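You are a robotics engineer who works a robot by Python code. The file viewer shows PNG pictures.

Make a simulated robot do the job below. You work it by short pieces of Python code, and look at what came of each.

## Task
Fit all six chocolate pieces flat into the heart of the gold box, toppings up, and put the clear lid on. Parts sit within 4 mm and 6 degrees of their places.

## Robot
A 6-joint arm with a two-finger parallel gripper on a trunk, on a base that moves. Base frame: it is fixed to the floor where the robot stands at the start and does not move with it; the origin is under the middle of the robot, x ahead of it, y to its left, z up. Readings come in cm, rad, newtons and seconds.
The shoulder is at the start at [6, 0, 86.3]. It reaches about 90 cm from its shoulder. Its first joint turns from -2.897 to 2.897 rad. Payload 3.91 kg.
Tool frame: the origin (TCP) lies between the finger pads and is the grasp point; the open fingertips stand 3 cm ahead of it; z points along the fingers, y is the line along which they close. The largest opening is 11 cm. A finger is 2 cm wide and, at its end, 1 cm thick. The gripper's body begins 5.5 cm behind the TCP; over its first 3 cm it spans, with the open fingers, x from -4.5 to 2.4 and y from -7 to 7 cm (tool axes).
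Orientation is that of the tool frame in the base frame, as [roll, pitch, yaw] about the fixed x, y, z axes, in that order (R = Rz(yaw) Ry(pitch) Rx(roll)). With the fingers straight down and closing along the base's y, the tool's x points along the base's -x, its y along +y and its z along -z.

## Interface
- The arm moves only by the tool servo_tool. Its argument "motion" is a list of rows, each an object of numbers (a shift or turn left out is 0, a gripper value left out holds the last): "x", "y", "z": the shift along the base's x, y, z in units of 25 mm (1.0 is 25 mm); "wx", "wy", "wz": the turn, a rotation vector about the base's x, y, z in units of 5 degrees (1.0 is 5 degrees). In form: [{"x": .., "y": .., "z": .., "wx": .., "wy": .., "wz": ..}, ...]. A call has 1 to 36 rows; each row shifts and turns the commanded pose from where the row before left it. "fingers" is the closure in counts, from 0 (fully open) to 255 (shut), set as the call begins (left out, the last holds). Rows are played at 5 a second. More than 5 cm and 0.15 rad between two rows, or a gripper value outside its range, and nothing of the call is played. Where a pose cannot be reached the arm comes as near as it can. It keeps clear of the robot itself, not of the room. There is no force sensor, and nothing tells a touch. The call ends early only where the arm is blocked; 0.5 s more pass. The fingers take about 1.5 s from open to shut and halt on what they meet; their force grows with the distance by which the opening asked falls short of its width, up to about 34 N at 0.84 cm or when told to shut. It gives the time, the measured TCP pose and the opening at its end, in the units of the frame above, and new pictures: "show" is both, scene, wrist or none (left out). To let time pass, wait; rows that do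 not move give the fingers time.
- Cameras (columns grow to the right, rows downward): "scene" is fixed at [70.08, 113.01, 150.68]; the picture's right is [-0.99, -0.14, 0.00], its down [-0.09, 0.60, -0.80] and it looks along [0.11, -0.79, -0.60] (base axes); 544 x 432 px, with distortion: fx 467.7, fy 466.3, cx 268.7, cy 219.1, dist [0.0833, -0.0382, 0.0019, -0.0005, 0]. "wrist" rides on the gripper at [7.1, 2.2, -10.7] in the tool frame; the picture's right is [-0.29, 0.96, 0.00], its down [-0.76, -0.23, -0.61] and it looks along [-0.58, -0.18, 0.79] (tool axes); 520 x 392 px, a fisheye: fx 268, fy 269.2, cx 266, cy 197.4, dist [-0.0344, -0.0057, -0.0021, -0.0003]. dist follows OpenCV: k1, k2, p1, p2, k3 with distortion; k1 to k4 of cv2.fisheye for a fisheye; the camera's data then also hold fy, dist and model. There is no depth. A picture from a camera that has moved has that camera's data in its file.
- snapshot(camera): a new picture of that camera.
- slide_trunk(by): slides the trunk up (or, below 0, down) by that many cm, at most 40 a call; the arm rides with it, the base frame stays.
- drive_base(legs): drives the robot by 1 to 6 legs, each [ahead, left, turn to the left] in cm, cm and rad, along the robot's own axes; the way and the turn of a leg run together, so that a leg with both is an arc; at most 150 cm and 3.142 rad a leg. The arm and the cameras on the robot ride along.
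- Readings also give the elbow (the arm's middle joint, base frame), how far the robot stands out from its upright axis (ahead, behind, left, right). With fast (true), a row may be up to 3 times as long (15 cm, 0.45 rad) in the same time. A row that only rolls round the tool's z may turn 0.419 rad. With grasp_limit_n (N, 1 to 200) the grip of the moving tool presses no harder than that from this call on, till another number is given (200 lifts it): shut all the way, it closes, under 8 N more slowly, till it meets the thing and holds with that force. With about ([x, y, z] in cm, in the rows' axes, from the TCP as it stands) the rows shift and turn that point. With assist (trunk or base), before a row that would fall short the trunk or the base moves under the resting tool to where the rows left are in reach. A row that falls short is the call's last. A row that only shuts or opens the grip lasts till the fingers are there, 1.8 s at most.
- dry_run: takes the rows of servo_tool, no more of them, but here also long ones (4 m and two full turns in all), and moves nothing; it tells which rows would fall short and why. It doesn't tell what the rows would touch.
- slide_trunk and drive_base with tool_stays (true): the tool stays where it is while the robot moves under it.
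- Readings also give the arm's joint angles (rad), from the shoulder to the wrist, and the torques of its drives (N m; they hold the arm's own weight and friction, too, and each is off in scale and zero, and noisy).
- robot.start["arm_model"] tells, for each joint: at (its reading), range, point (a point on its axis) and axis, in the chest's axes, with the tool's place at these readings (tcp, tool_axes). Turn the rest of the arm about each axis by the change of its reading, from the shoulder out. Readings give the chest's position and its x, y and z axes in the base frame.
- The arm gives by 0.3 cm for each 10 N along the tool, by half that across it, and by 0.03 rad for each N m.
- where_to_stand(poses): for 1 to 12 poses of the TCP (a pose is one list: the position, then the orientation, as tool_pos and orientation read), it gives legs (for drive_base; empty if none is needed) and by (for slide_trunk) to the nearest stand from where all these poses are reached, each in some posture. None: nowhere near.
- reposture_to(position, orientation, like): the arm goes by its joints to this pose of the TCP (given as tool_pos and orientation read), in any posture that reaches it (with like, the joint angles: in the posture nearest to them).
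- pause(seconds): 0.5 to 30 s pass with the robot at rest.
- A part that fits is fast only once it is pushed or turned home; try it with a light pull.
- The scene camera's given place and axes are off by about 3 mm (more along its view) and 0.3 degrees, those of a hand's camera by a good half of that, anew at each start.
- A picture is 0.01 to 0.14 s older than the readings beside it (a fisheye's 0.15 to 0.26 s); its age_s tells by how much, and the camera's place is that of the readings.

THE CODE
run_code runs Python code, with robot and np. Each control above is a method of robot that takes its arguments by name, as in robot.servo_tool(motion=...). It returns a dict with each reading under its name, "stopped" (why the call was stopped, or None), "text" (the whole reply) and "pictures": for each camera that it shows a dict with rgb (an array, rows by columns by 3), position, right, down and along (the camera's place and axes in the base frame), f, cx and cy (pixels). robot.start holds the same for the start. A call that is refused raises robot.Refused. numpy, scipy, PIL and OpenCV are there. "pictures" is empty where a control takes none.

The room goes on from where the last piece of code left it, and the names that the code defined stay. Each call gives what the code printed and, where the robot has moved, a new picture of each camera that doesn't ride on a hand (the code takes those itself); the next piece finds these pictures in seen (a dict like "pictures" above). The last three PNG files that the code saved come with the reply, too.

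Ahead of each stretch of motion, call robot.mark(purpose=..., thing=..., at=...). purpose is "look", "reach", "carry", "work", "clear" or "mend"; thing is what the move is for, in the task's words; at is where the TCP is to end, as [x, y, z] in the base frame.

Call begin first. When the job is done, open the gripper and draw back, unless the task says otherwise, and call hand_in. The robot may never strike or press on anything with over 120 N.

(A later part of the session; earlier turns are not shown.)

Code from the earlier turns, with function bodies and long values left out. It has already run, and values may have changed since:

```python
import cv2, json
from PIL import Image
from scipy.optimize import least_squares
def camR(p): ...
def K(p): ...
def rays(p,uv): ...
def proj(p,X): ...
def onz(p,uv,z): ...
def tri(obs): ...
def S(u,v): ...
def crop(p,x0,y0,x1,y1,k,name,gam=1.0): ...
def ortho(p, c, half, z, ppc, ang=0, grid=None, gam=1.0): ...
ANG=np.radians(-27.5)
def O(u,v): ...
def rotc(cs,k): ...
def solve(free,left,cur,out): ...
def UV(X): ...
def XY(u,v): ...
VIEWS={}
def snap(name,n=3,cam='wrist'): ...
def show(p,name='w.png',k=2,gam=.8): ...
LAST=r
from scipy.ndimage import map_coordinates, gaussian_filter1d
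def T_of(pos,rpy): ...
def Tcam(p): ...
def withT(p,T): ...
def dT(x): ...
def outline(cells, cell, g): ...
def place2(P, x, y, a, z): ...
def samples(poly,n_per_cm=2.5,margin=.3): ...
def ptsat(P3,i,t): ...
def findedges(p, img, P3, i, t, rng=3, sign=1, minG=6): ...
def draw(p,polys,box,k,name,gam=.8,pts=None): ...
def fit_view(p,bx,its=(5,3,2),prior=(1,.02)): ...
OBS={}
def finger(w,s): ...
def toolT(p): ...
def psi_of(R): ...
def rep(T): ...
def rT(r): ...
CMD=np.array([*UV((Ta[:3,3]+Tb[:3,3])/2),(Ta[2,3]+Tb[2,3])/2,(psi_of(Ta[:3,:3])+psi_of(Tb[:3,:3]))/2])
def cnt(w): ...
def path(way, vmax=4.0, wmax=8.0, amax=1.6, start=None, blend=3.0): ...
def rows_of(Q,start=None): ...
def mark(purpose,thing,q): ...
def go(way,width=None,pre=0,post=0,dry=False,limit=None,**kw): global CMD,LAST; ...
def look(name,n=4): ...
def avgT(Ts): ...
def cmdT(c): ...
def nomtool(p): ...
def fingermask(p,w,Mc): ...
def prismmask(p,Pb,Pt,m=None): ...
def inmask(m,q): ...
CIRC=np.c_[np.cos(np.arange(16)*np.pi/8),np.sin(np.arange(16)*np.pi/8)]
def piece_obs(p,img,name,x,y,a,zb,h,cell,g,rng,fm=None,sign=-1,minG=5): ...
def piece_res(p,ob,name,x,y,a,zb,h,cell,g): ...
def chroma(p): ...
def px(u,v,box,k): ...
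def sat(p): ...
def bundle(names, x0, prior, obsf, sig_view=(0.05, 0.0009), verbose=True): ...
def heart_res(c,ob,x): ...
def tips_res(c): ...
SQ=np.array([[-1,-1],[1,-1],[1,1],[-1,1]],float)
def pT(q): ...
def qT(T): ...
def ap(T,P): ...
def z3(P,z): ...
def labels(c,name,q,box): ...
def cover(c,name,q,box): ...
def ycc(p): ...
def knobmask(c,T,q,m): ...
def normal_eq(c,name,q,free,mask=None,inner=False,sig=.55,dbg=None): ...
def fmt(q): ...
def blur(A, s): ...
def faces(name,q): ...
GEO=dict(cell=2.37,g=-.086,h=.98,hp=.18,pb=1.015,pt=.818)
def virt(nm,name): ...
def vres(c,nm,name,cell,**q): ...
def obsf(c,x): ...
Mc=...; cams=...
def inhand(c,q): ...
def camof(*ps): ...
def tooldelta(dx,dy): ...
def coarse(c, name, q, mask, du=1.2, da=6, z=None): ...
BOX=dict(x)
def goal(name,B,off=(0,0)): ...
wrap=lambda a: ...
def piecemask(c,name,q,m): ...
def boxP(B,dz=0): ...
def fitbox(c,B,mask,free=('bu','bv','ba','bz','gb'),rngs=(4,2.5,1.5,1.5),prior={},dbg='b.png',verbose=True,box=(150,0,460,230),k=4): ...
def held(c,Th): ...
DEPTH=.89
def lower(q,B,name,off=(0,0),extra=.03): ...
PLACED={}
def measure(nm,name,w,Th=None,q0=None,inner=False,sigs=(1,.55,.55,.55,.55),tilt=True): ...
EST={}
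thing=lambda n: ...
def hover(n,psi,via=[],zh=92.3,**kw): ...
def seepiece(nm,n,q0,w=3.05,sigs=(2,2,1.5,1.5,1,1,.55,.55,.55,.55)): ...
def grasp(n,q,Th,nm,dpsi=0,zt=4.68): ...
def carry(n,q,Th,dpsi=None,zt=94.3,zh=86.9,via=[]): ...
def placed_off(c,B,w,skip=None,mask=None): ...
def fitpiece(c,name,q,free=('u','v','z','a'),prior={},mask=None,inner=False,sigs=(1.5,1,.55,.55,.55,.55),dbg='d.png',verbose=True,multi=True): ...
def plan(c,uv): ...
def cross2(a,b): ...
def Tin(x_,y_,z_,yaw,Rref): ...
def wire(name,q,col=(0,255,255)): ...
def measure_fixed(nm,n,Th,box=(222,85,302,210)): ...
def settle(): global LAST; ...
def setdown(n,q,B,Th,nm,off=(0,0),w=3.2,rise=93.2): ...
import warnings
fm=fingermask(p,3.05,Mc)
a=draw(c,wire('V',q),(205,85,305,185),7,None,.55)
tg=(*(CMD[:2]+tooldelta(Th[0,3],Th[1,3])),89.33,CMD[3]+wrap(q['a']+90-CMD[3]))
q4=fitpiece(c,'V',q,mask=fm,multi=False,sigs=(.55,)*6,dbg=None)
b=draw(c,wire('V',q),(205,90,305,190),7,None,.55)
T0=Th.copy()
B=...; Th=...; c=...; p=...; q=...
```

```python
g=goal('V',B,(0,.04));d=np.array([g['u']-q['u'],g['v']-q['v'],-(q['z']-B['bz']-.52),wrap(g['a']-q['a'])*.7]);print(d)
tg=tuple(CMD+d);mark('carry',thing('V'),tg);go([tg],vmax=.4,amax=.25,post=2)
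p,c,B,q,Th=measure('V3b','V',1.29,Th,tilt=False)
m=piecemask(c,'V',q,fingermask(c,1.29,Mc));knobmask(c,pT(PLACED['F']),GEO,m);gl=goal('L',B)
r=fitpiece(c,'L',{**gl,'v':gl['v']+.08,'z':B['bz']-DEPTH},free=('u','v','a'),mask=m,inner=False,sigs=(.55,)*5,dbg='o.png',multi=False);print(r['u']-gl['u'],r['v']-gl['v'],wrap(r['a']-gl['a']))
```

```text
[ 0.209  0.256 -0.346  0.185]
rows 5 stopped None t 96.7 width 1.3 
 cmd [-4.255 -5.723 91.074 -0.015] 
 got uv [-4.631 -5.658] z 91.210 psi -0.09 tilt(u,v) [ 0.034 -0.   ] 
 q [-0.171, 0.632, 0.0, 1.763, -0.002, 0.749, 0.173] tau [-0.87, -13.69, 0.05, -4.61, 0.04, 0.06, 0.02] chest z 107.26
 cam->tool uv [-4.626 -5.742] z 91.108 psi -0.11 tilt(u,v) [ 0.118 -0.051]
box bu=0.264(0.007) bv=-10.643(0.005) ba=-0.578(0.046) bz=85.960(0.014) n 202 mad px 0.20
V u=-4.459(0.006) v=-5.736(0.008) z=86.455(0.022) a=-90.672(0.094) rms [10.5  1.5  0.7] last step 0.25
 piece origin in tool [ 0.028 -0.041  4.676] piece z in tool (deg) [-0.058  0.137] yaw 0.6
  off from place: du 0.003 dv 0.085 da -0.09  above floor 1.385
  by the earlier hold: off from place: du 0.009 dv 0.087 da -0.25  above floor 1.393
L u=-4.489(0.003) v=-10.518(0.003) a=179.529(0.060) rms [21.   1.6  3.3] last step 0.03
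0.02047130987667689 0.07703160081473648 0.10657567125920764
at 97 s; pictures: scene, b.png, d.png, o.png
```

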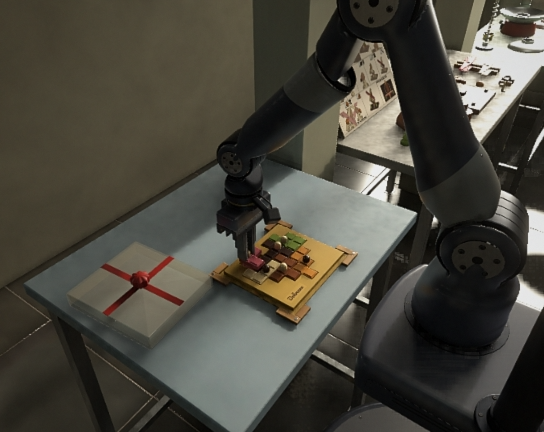

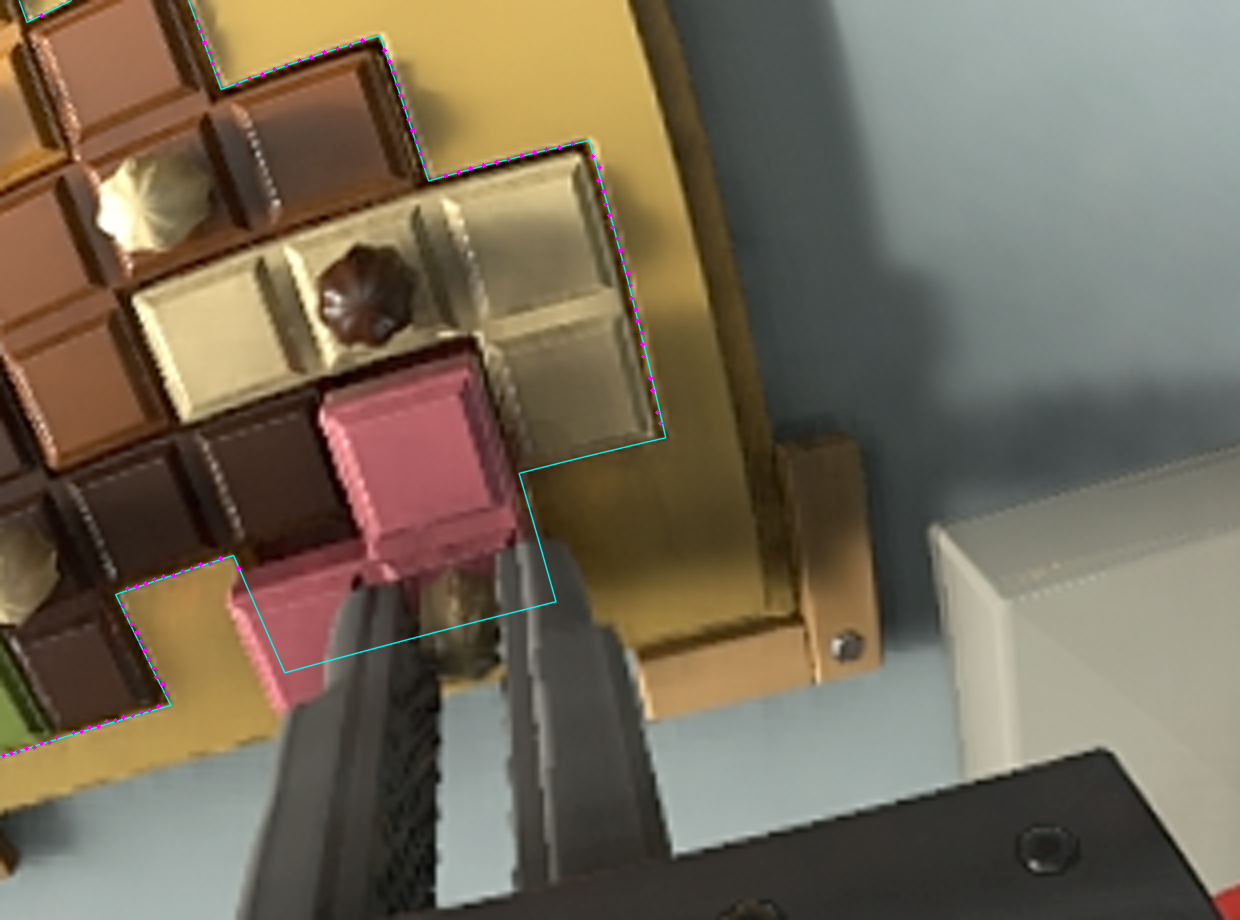

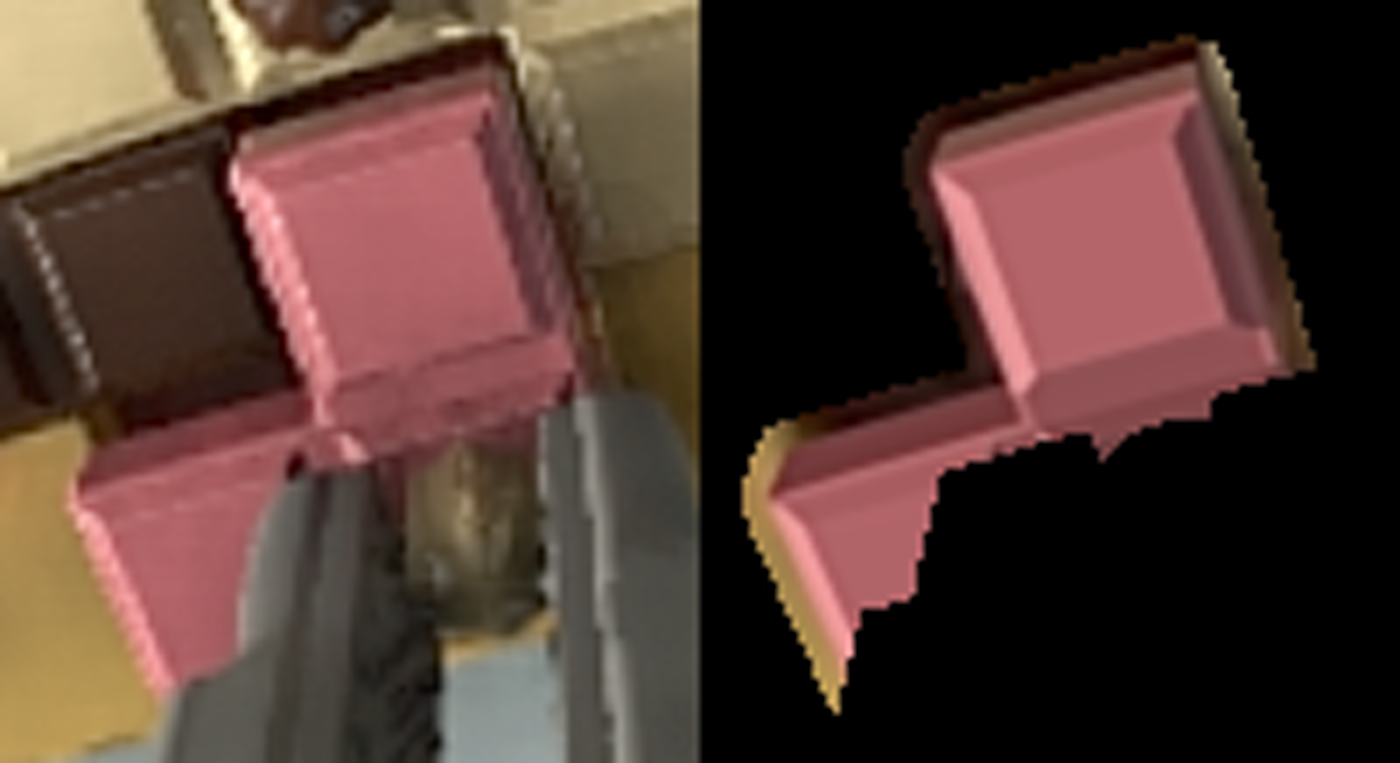

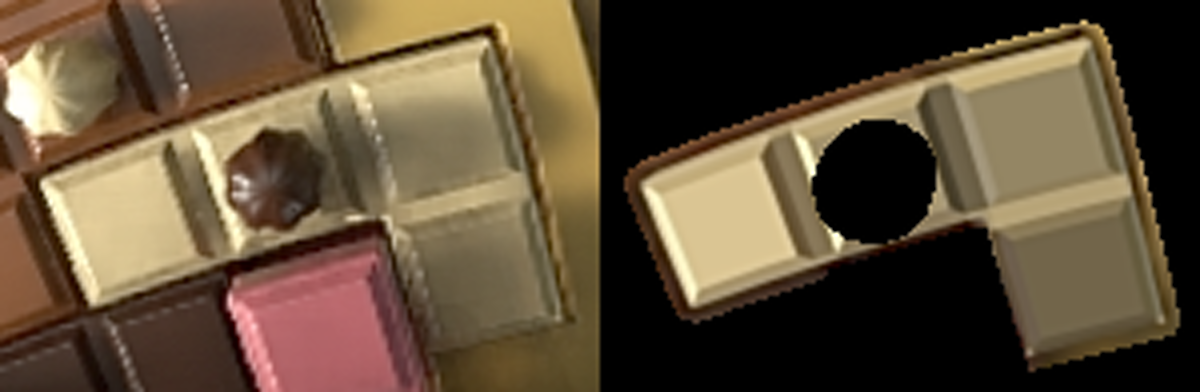

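```python
p,c,B,q,Th=setdown('V',q,B,Th,'V4',off=(0,.01),rise=95.0)
show(p)
```

```text
shift [-0.003 -0.075 -1.465  0.094]
rows 7 stopped None t 98.2 width 1.3 
 cmd [-4.257 -5.797 89.609  0.079] 
 got uv [-4.567 -5.759] z 89.710 psi -0.09 tilt(u,v) [ 0.034 -0.   ] 
 q [-0.169, 0.663, 0.0, 1.77, -0.002, 0.707, 0.173] tau [-1.04, -12.94, -0.02, -4.18, -0.02, 0.12, 0.04] chest z 107.27
 cam->tool uv [-4.653 -5.885] z 89.666 psi -0.02 tilt(u,v) [ 0.042 -0.043]
box bu=0.276(0.006) bv=-10.677(0.005) ba=-0.537(0.042) bz=85.938(0.012) n 196 mad px 0.17
V u=-4.449(0.008) v=-5.841(0.011) z=84.977(0.025) a=-90.992(0.121) rms [6.2 1.4 0.5] last step 0.11
 piece origin in tool [ 0.026 -0.042  4.685] piece z in tool (deg) [-0.058  0.137] yaw 0.98
  off from place: du 0.005 dv 0.017 da -0.45  above floor -0.071
  by the earlier hold: off from place: du 0.004 dv 0.015 da -0.07  above floor -0.062
rows 6 stopped None t 100.7 width 3.18 
 cmd [-4.257 -5.797 95.     0.079] 
 got uv [-4.428 -5.766] z 94.930 psi -0.09 tilt(u,v) [ 0.034 -0.   ] 
 q [-0.168, 0.545, 0.0, 1.744, -0.002, 0.853, 0.169] tau [-0.53, -12.55, -0.03, -5.31, 0.09, 0.01, -0.02] chest z 107.26
 cam->tool uv [-4.445 -5.817] z 94.981 psi -0.11 tilt(u,v) [ 0.033 -0.16 ]
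box bu=0.346(0.007) bv=-10.644(0.006) ba=-0.630(0.055) bz=85.990(0.017) n 221 mad px 0.20
V u=-4.362(0.008) v=-5.798(0.014) z=84.923(0.039) a=-91.237(0.114) rms [7.4 1.5 0.5] last step 0.23
 piece origin in tool [-0.005 -0.01  10.048] piece z in tool (deg) [ 0.053 -0.022] yaw 1.2
  off from place: du 0.013 dv 0.020 da -0.61  above floor -0.177
V u=-4.355(0.014) v=-5.740(0.019) z=84.874(0.046) a=-91.119(0.134) tx=1.660(0.526) ty=0.008(0.486) rms [7.4 1.5 0.5] last step 1.81
  off from place: du 0.021 dv 0.078 da -0.49  above floor -0.226
  W: du -0.070 dv 0.033 da -0.39
  F: du 0.031 dv 0.041 da -0.25
  T: du -0.029 dv -0.029 da -0.27
  L: du 0.013 dv 0.080 da -0.18
  P: du -0.013 dv 0.023 da -0.11
  V: du -0.016 dv -0.033 da -0.41
at 101 s; pictures: scene, b.png, d.png, w.png
```

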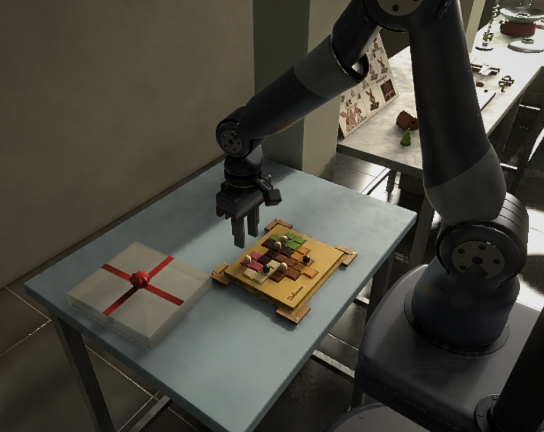

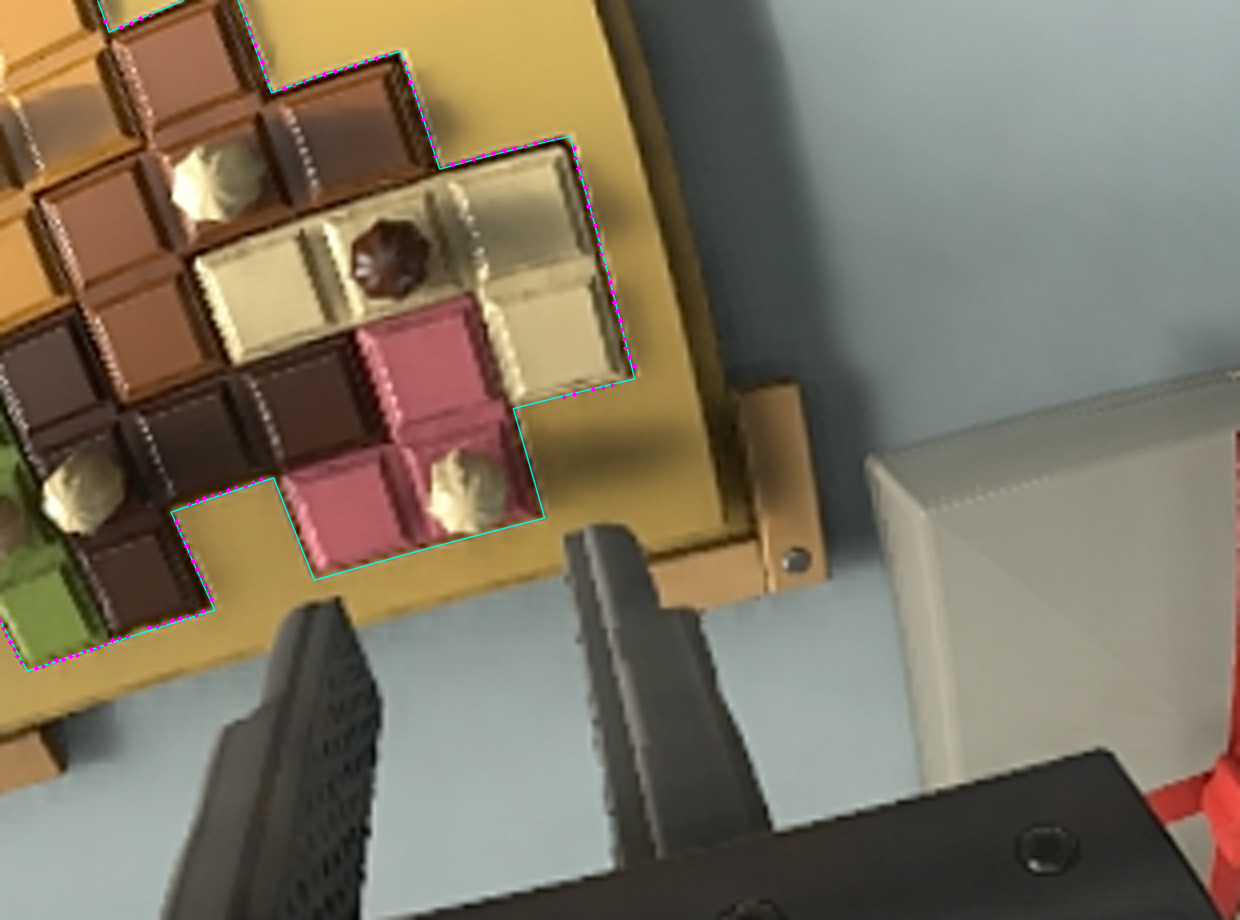

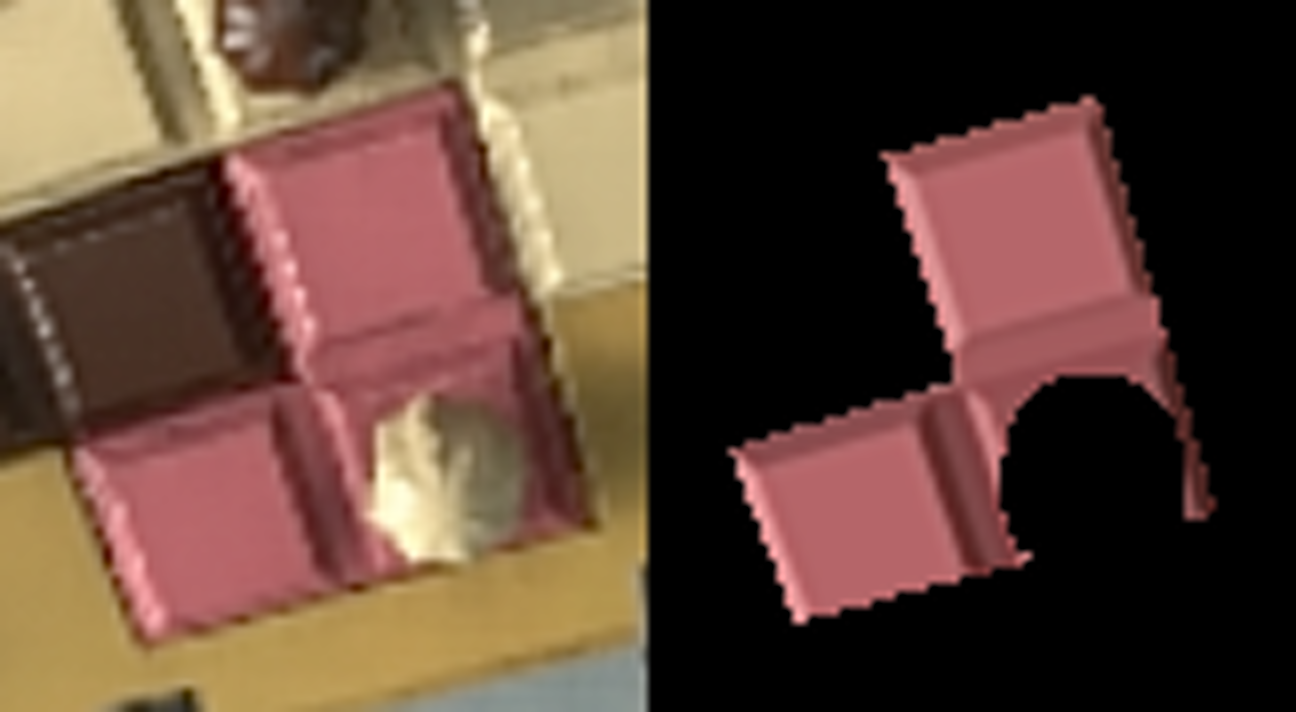

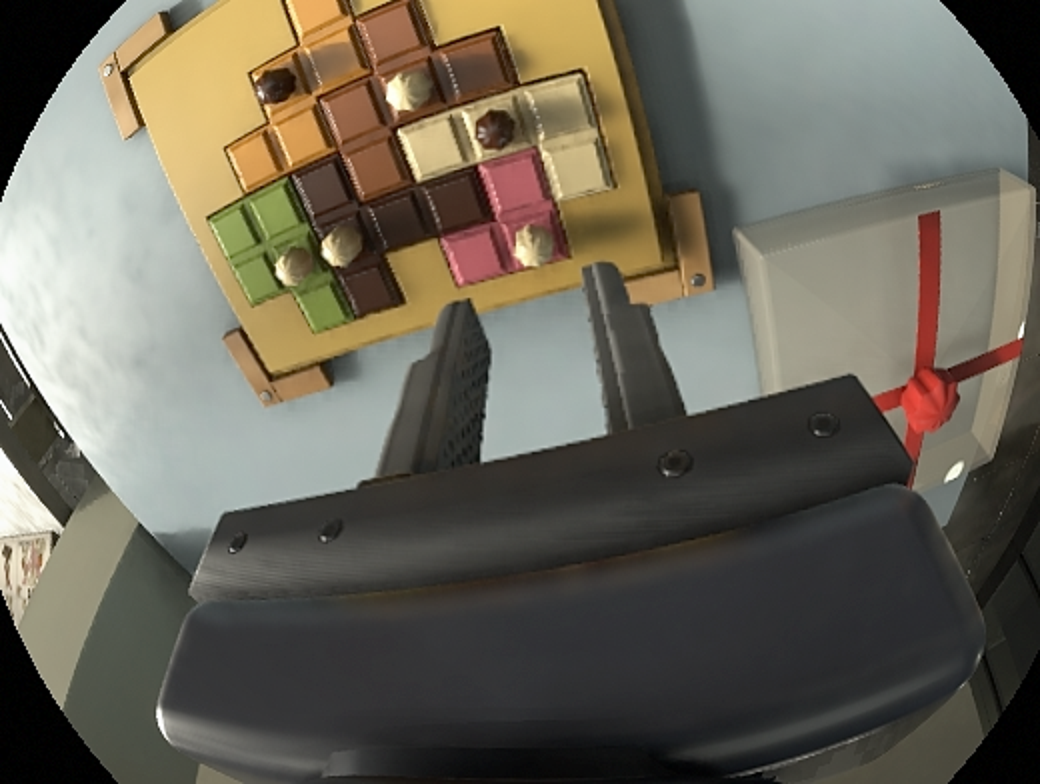

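```python
scn=withT(snap('sc3',8,'scene'),Tcam(cams['sc']))
crop(scn,55,230,235,360,7,'sc.png',.6)
crop(VIEWS['V4b'],355,70,520,260,6,'w.png',.8)
crop(VIEWS['W1'],0,70,180,270,5,'o.png',.8)
```

```text
at 101 s; pictures: sc.png, w.png, o.png
```

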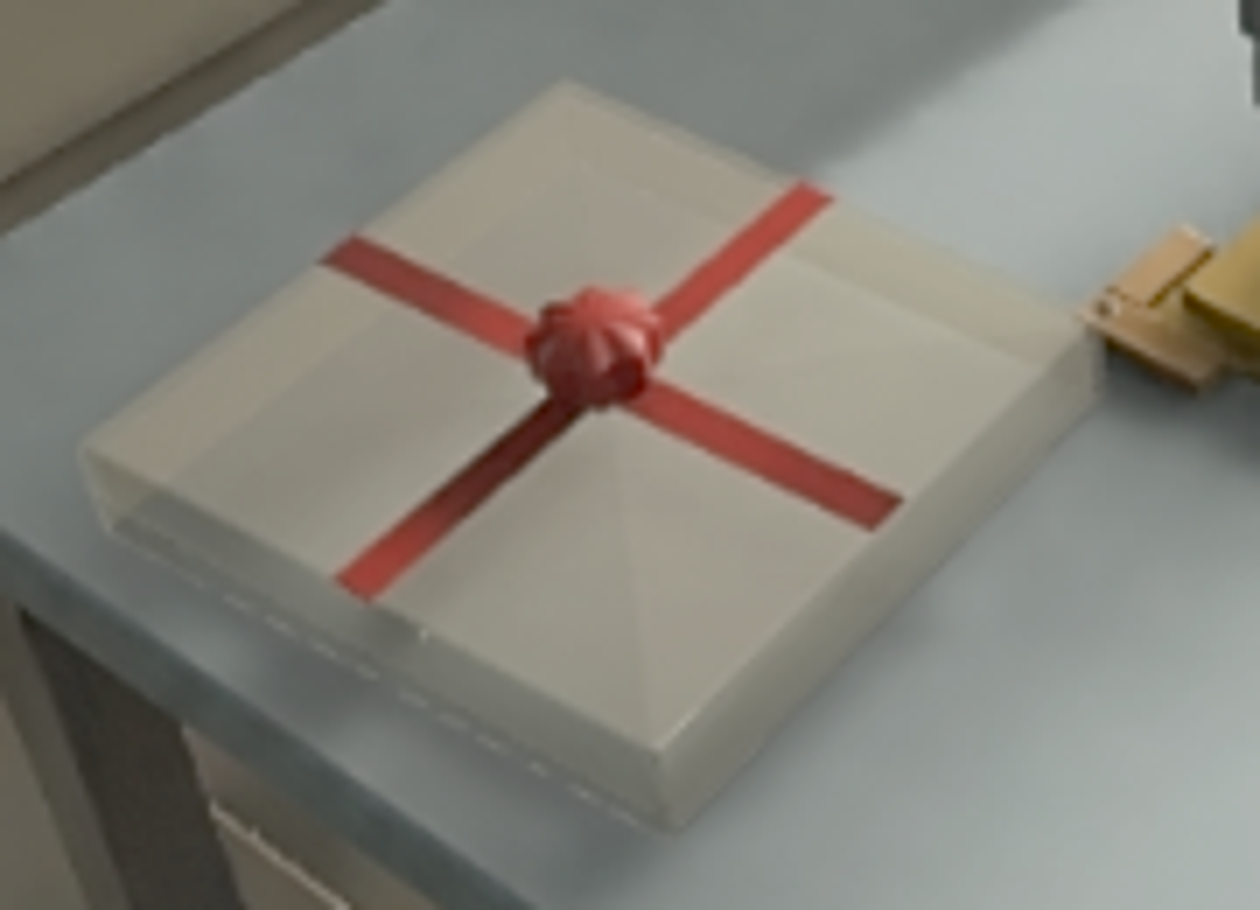

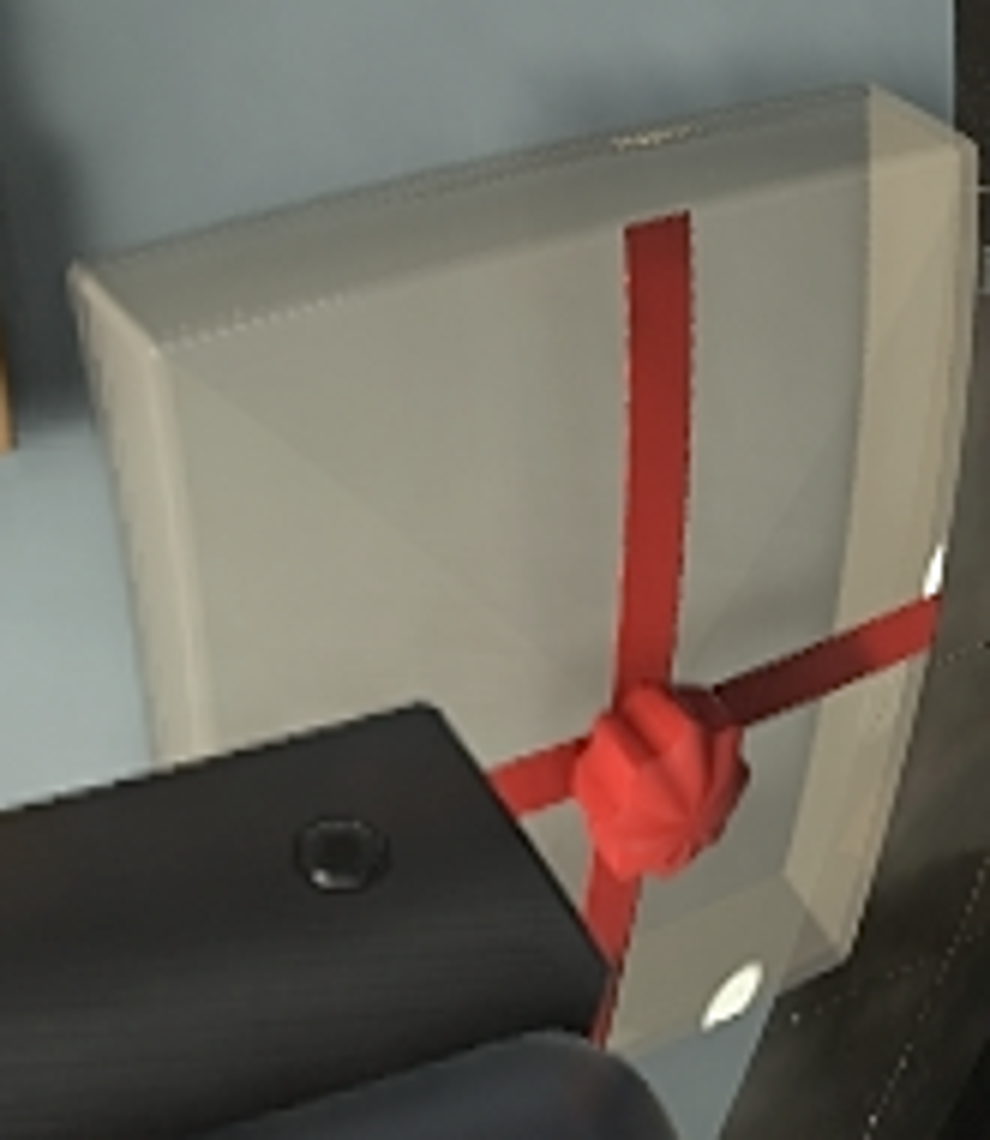

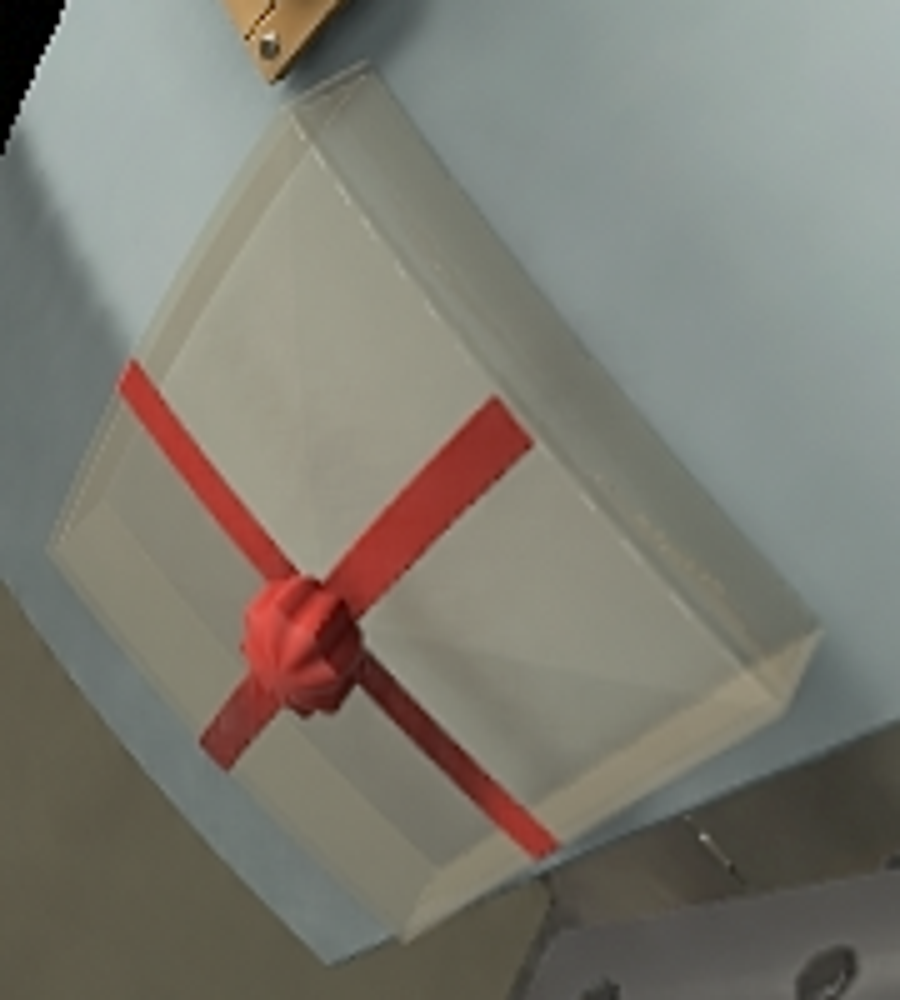

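```python
CL={'sc':((55,230),7,{('x',1,1):(803,180),('x',1,-1):(835,199),('x',-1,1):(335,580),('x',-1,-1):(368,603),('y',-1,1):(318,261),('y',1,1):(354,234),('y',-1,-1):(872,531),('y',1,-1):(906,499),
  ('t',1,1):(566,78),('t',-1,1):(78,445),('t',-1,-1):(657,757),('t',1,-1):(1097,327),('b',-1,-1):(672,835),('b',-1,1):(105,530),('b',1,-1):(1103,397)}),
 'V4b':((355,70),6,{('y',1,-1):(624,228),('y',-1,-1):(691,210),('x',-1,-1):(942,596),('x',-1,1):(935,638),('b',1,-1):(68,265),('t',1,-1):(158,352),('b',-1,-1):(872,84),('t',-1,-1):(976,143),('t',-1,1):(848,962)}),
 'W1':((0,70),5,{('y',1,-1):(498,396),('y',-1,-1):(535,444),('x',1,-1):(135,358),('x',1,1):(118,384),('x',-1,-1):(560,848),('x',-1,1):(538,862),('y',1,1):(199,743),('y',-1,1):(226,773),
  ('b',1,-1):(368,60),('t',1,-1):(288,103),('b',-1,-1):(823,630),('t',-1,-1):(786,712),('t',-1,1):(402,945),('t',1,1):(46,550)})}
def lidpt(k,L):
    t,a,b=k
    return {'x':[a*L['rx'],b*L['rw'],L['H']],'y':[a*L['rw'],b*L['ry'],L['H']],'t':[a*L['Lx'],b*L['Ly'],L['H']-.03],'b':[a*L['Lx'],b*L['Ly'],0]}[t]
def obsf(cs,x):
    R=[heart_res(cs[n],OBS[n],x)/.6 for n in('sc','V4b','a1')]
    R+=[vres(cs,n,'W',x['cell'],u=x['wu'],v=x['wv'],z=x['z'],a=x['wa'])/sg for n,sg in(('W1',.15),('sc',.25))]
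    for n,(o,k,d) in CL.items():
        R.append((proj(cs[n],ap(pT(x),[lidpt(kk,x) for kk in d]))-np.array([px(*v,o,k) for v in d.values()])).ravel()/.6)
    return np.concatenate(R+[tips_res(cs['tool'])])
x0=dict(bu=.3,bv=-10.8,ba=-.5,bz=86,cell=2.387,gb=.05,wu=-26.8,wv=-20.5,wa=-12.9,u=-22,v=5,a=3,z=84.7,H=3.3,Lx=8.9,Ly=10.1,rx=8.6,ry=9.8,rw=.7)
LID,cs,Mc2=bundle(['a1','W1','V4b','sc'],x0,{'cell':(2.387,.005),'z':(84.68,.04)},obsf,sig_view=(.1,.0015))
def lidwire(L,T=None):
    T=pT(L) if T is None else T
    return [(ap(T,z3(SQ*[L['Lx'],L['Ly']],0)),(0,0,255)),(ap(T,z3(SQ*[L['Lx'],L['Ly']],L['H'])),(0,255,255)),(ap(T,z3(SQ*[L['rx'],L['rw']],L['H'])),(255,255,0)),(ap(T,z3(SQ*[L['rw'],L['ry']],L['H'])),(255,255,0))]
T=pT(LID);ims=[]
for cc in(withT(scn,Tcam(cs['sc'])),cs['V4b'],cs['W1'],camof(VIEWS['W3'])):
    m=proj(cc,ap(T,[[0,0,LID['H']+1]]))[0].astype(int)
    ims.append(draw(cc,[(ap(T,z3(CIRC*1.5,LID['H']+z)),col) for z,col in((0,(0,255,255)),(1,(0,255,0)),(2,(255,255,255)))]+[(ap(T,[[0,0,LID['H']],[0,0,LID['H']+3]]),(0,0,255))],(m[0]-25,m[1]-25,m[0]+25,m[1]+25),12,None,.7))
Image.fromarray(np.vstack([np.hstack(ims[:2]),np.hstack(ims[2:])])).save('o.png')
```

```text
bu=0.276(0.068) bv=-10.823(0.091) ba=-0.635(0.139) bz=85.910(0.067) cell=2.389(0.004) gb=0.053(0.006) wu=-26.840(0.074) wv=-20.489(0.080) wa=-12.888(0.187) u=-22.249(0.083) v=5.418(0.107) a=4.049(0.155) z=84.689(0.038) H=3.135(0.046) Lx=8.678(0.031) Ly=9.890(0.044) rx=8.695(0.041) ry=9.839(0.047) rw=0.634(0.024)
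mount [-0.112  0.042 -0.071] [0.216 0.113 0.044] sd [0.034 0.036 0.052] [0.113 0.109 0.104]
scene [ 0.217  0.151 -0.375] [-0.198  0.306  0.183]
  a1 [-0.185 -0.027  0.046] [-0.012 -0.048  0.057]
  W1 [-0.021 -0.015 -0.014] [ 0.019  0.048 -0.027]
  V4b [0.16  0.007 0.018] [-0.058  0.038 -0.046]
at 101 s; pictures: o.png
```

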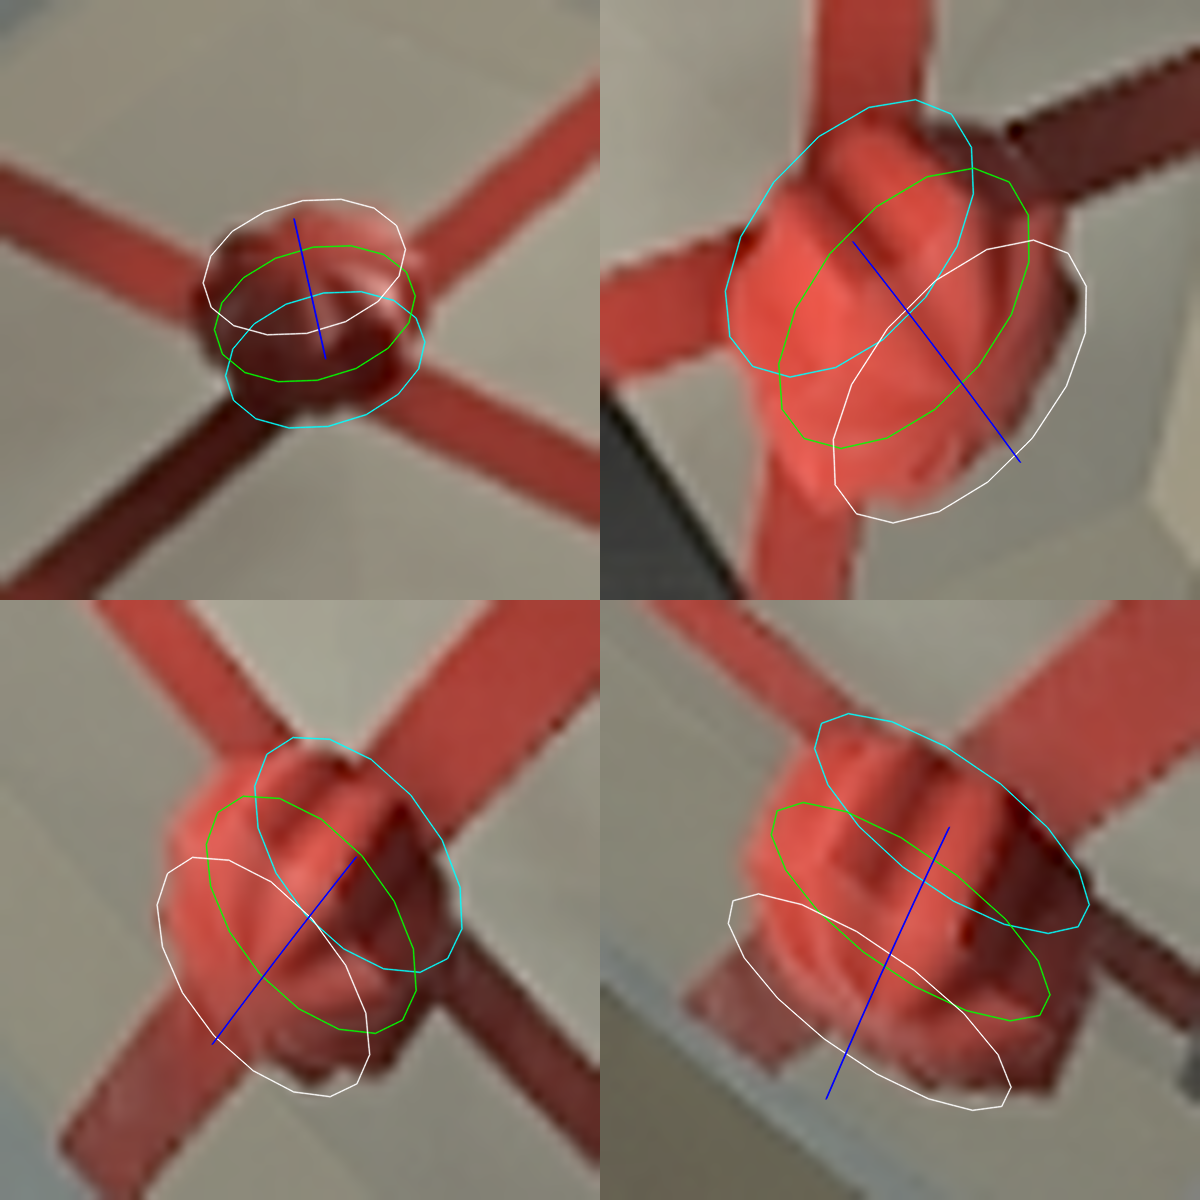

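```python
def boxT(B):
    a=np.radians(B['ba']);d=-.5*B['cell']
    return pT(dict(u=B['bu']-d*np.sin(a),v=B['bv']+d*np.cos(a),z=B['bz'],a=B['ba']))
def refit(nm,w):
    p=VIEWS[nm];c=camof(p);i,t,e,n=OBS[nm];B=dict(BOX);ks=('bu','bv','ba','bz')
    o=least_squares(lambda y:heart_res(c,OBS[nm],{**B,**dict(zip(ks,y))}),[B[k] for k in ks],loss='cauchy',f_scale=.4);B.update(zip(ks,o.x));return c,B
ims=[]
for nm in('W9','P4b','V4b','L4b'):
    c_,B_=refit(nm,3);T=boxT(B_)
    im=ortho(c_,T[:2,3],(12.5,11.3),B_['bz'],28,ANG+np.radians(B_['ba']),gam=.7)
    cv2.rectangle(im,(int((12.5-9.55)*28),int((11.3-8.36)*28)),(int((12.5+9.55)*28),int((11.3+8.36)*28)),(0,255,255),1);ims.append(im)
    img=c_['rgb'][...,:2].astype(float).mean(2);fm=fingermask(c_,3.05,Mc)
    for side,(ax,sg) in {'+u':(0,1),'-u':(0,-1),'+v':(1,1),'-v':(1,-1)}.items():
        h0=(9.55,8.36)[ax];ds=np.arange(-.6,1.01,.02);tt=np.linspace(-5,5,60)
        P=np.zeros((len(ds),len(tt),3));P[...,ax]=sg*(h0+ds[:,None]);P[...,1-ax]=tt
        qq=proj(c_,ap(T,P.reshape(-1,3)));ok=(~inmask(fm,qq)&(qq[:,1]>2)&(qq[:,0]>2)&(qq[:,0]<517)).reshape(P.shape[:2]).all(0)
        if ok.sum()<10: continue
        pr=map_coordinates(img,[qq[:,1],qq[:,0]],order=3).reshape(P.shape[:2])[:,ok].mean(1);gr=np.gradient(gaussian_filter1d(pr,1))
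        pk=[(round(h0+ds[j],2),round(gr[j],1)) for j in range(1,len(ds)-1) if abs(gr[j])>1 and abs(gr[j])>=abs(gr[j-1]) and abs(gr[j])>=abs(gr[j+1])]
        cp=ap(np.linalg.inv(T),c_['position']);print(nm,side,'cam',round(sg*cp[ax],1),round(cp[2],1),[(float(a),float(b)) for a,b in pk])
Image.fromarray(np.vstack([np.hstack(ims[:2]),np.hstack(ims[2:])])).save('o.png')
crop(VIEWS['W3'],0,0,140,190,6,'w.png',.7)
```

```text
W9 +u cam -4.9 17.7 [(9.37, 2.3), (9.55, -5.3)]
W9 +v cam -1.4 17.7 [(8.36, -5.1)]
W9 -v cam 1.4 17.7 [(8.34, -3.5), (8.62, -2.7)]
P4b +u cam 12.0 17.8 [(9.31, -1.5), (9.43, 14.2), (9.61, -18.7), (9.73, 2.9), (9.91, 2.4), (10.07, -1.2), (10.19, 16.1), (10.31, -22.1), (10.43, 2.4)]
P4b -v cam -1.8 17.8 [(8.3, -3.8)]
V4b +u cam -6.8 19.8 [(9.29, 2.9), (9.47, -6.3)]
V4b -u cam 6.8 19.8 [(9.37, 1.4), (9.53, -19.0), (9.69, 1.4), (9.79, 1.7), (10.09, -3.5)]
V4b +v cam -1.2 19.8 [(8.3, -3.9)]
L4b -u cam -2.5 17.7 [(9.53, -12.4)]
L4b +v cam -0.9 17.7 [(8.36, -5.1)]
L4b -v cam 0.9 17.7 [(8.3, -4.7), (8.56, -2.8)]
at 101 s; pictures: o.png, w.png
```

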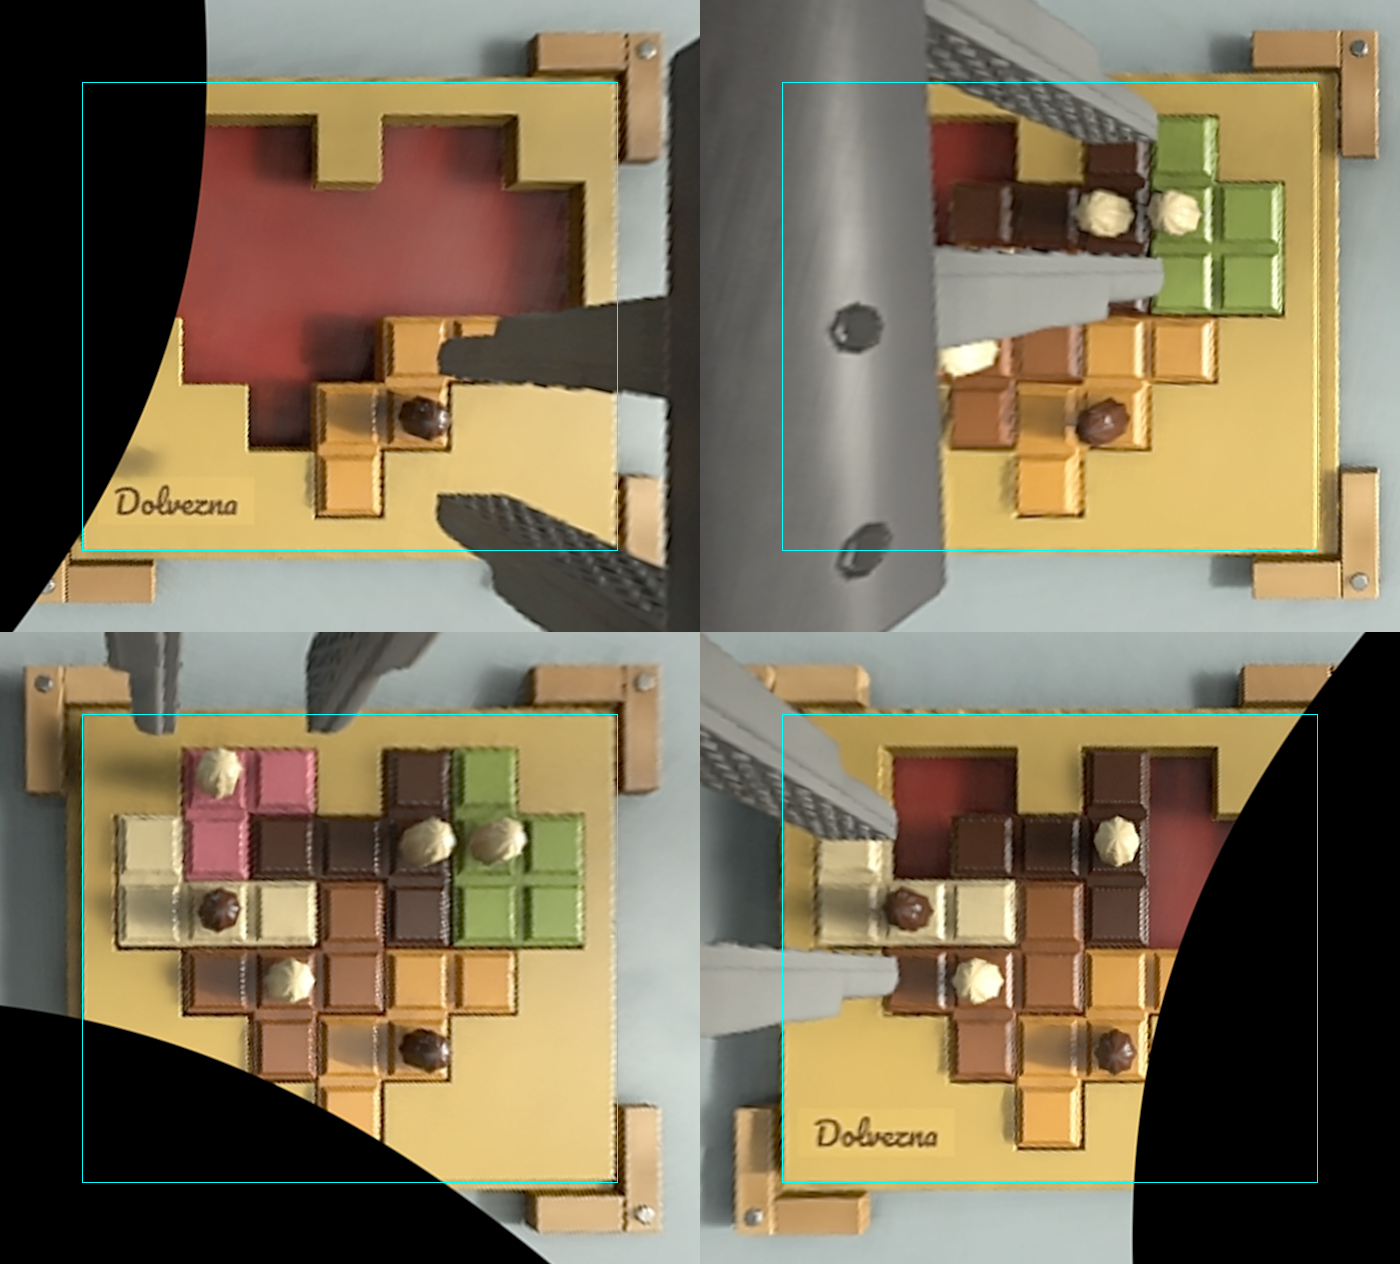

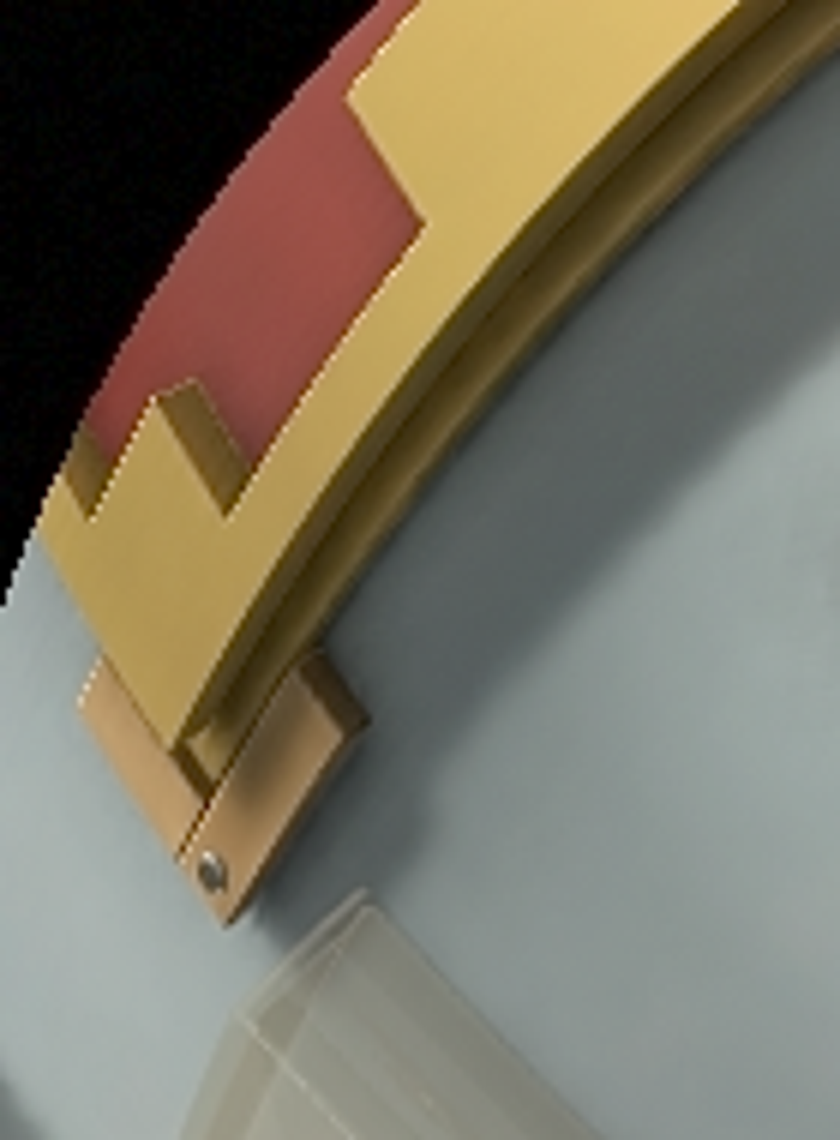

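```python
tg=(LID['u']+.15,LID['v']-.08,96.0,4.05);way=[(-13,0,96.6,2),tg]
go(way,dry=True);mark('reach','clear lid',tg);go(way,width=5.8,post=1)
p=look('D1',8);c=camof(p)
draw(c,lidwire(LID),(0,0,520,300),3,'w.png',.9);
```

```text
8 every row is in reach
rows 9 stopped None t 103.3 width 5.8 
 cmd [-22.099   5.338  96.      4.05 ] 
 got uv [-22.246   5.42 ] z 95.940 psi 3.75 tilt(u,v) [-0.045  0.169] 
 q [-0.452, 0.878, 0.0, 1.101, 0.0, 1.155, 0.386] tau [-0.51, -19.48, -0.04, -6.4, 0.08, -0.02, -0.02] chest z 107.26
 cam->tool uv [-22.314   5.34 ] z 96.096 psi 3.91 tilt(u,v) [-0.129  0.078]
at 103 s; pictures: scene, w.png
```

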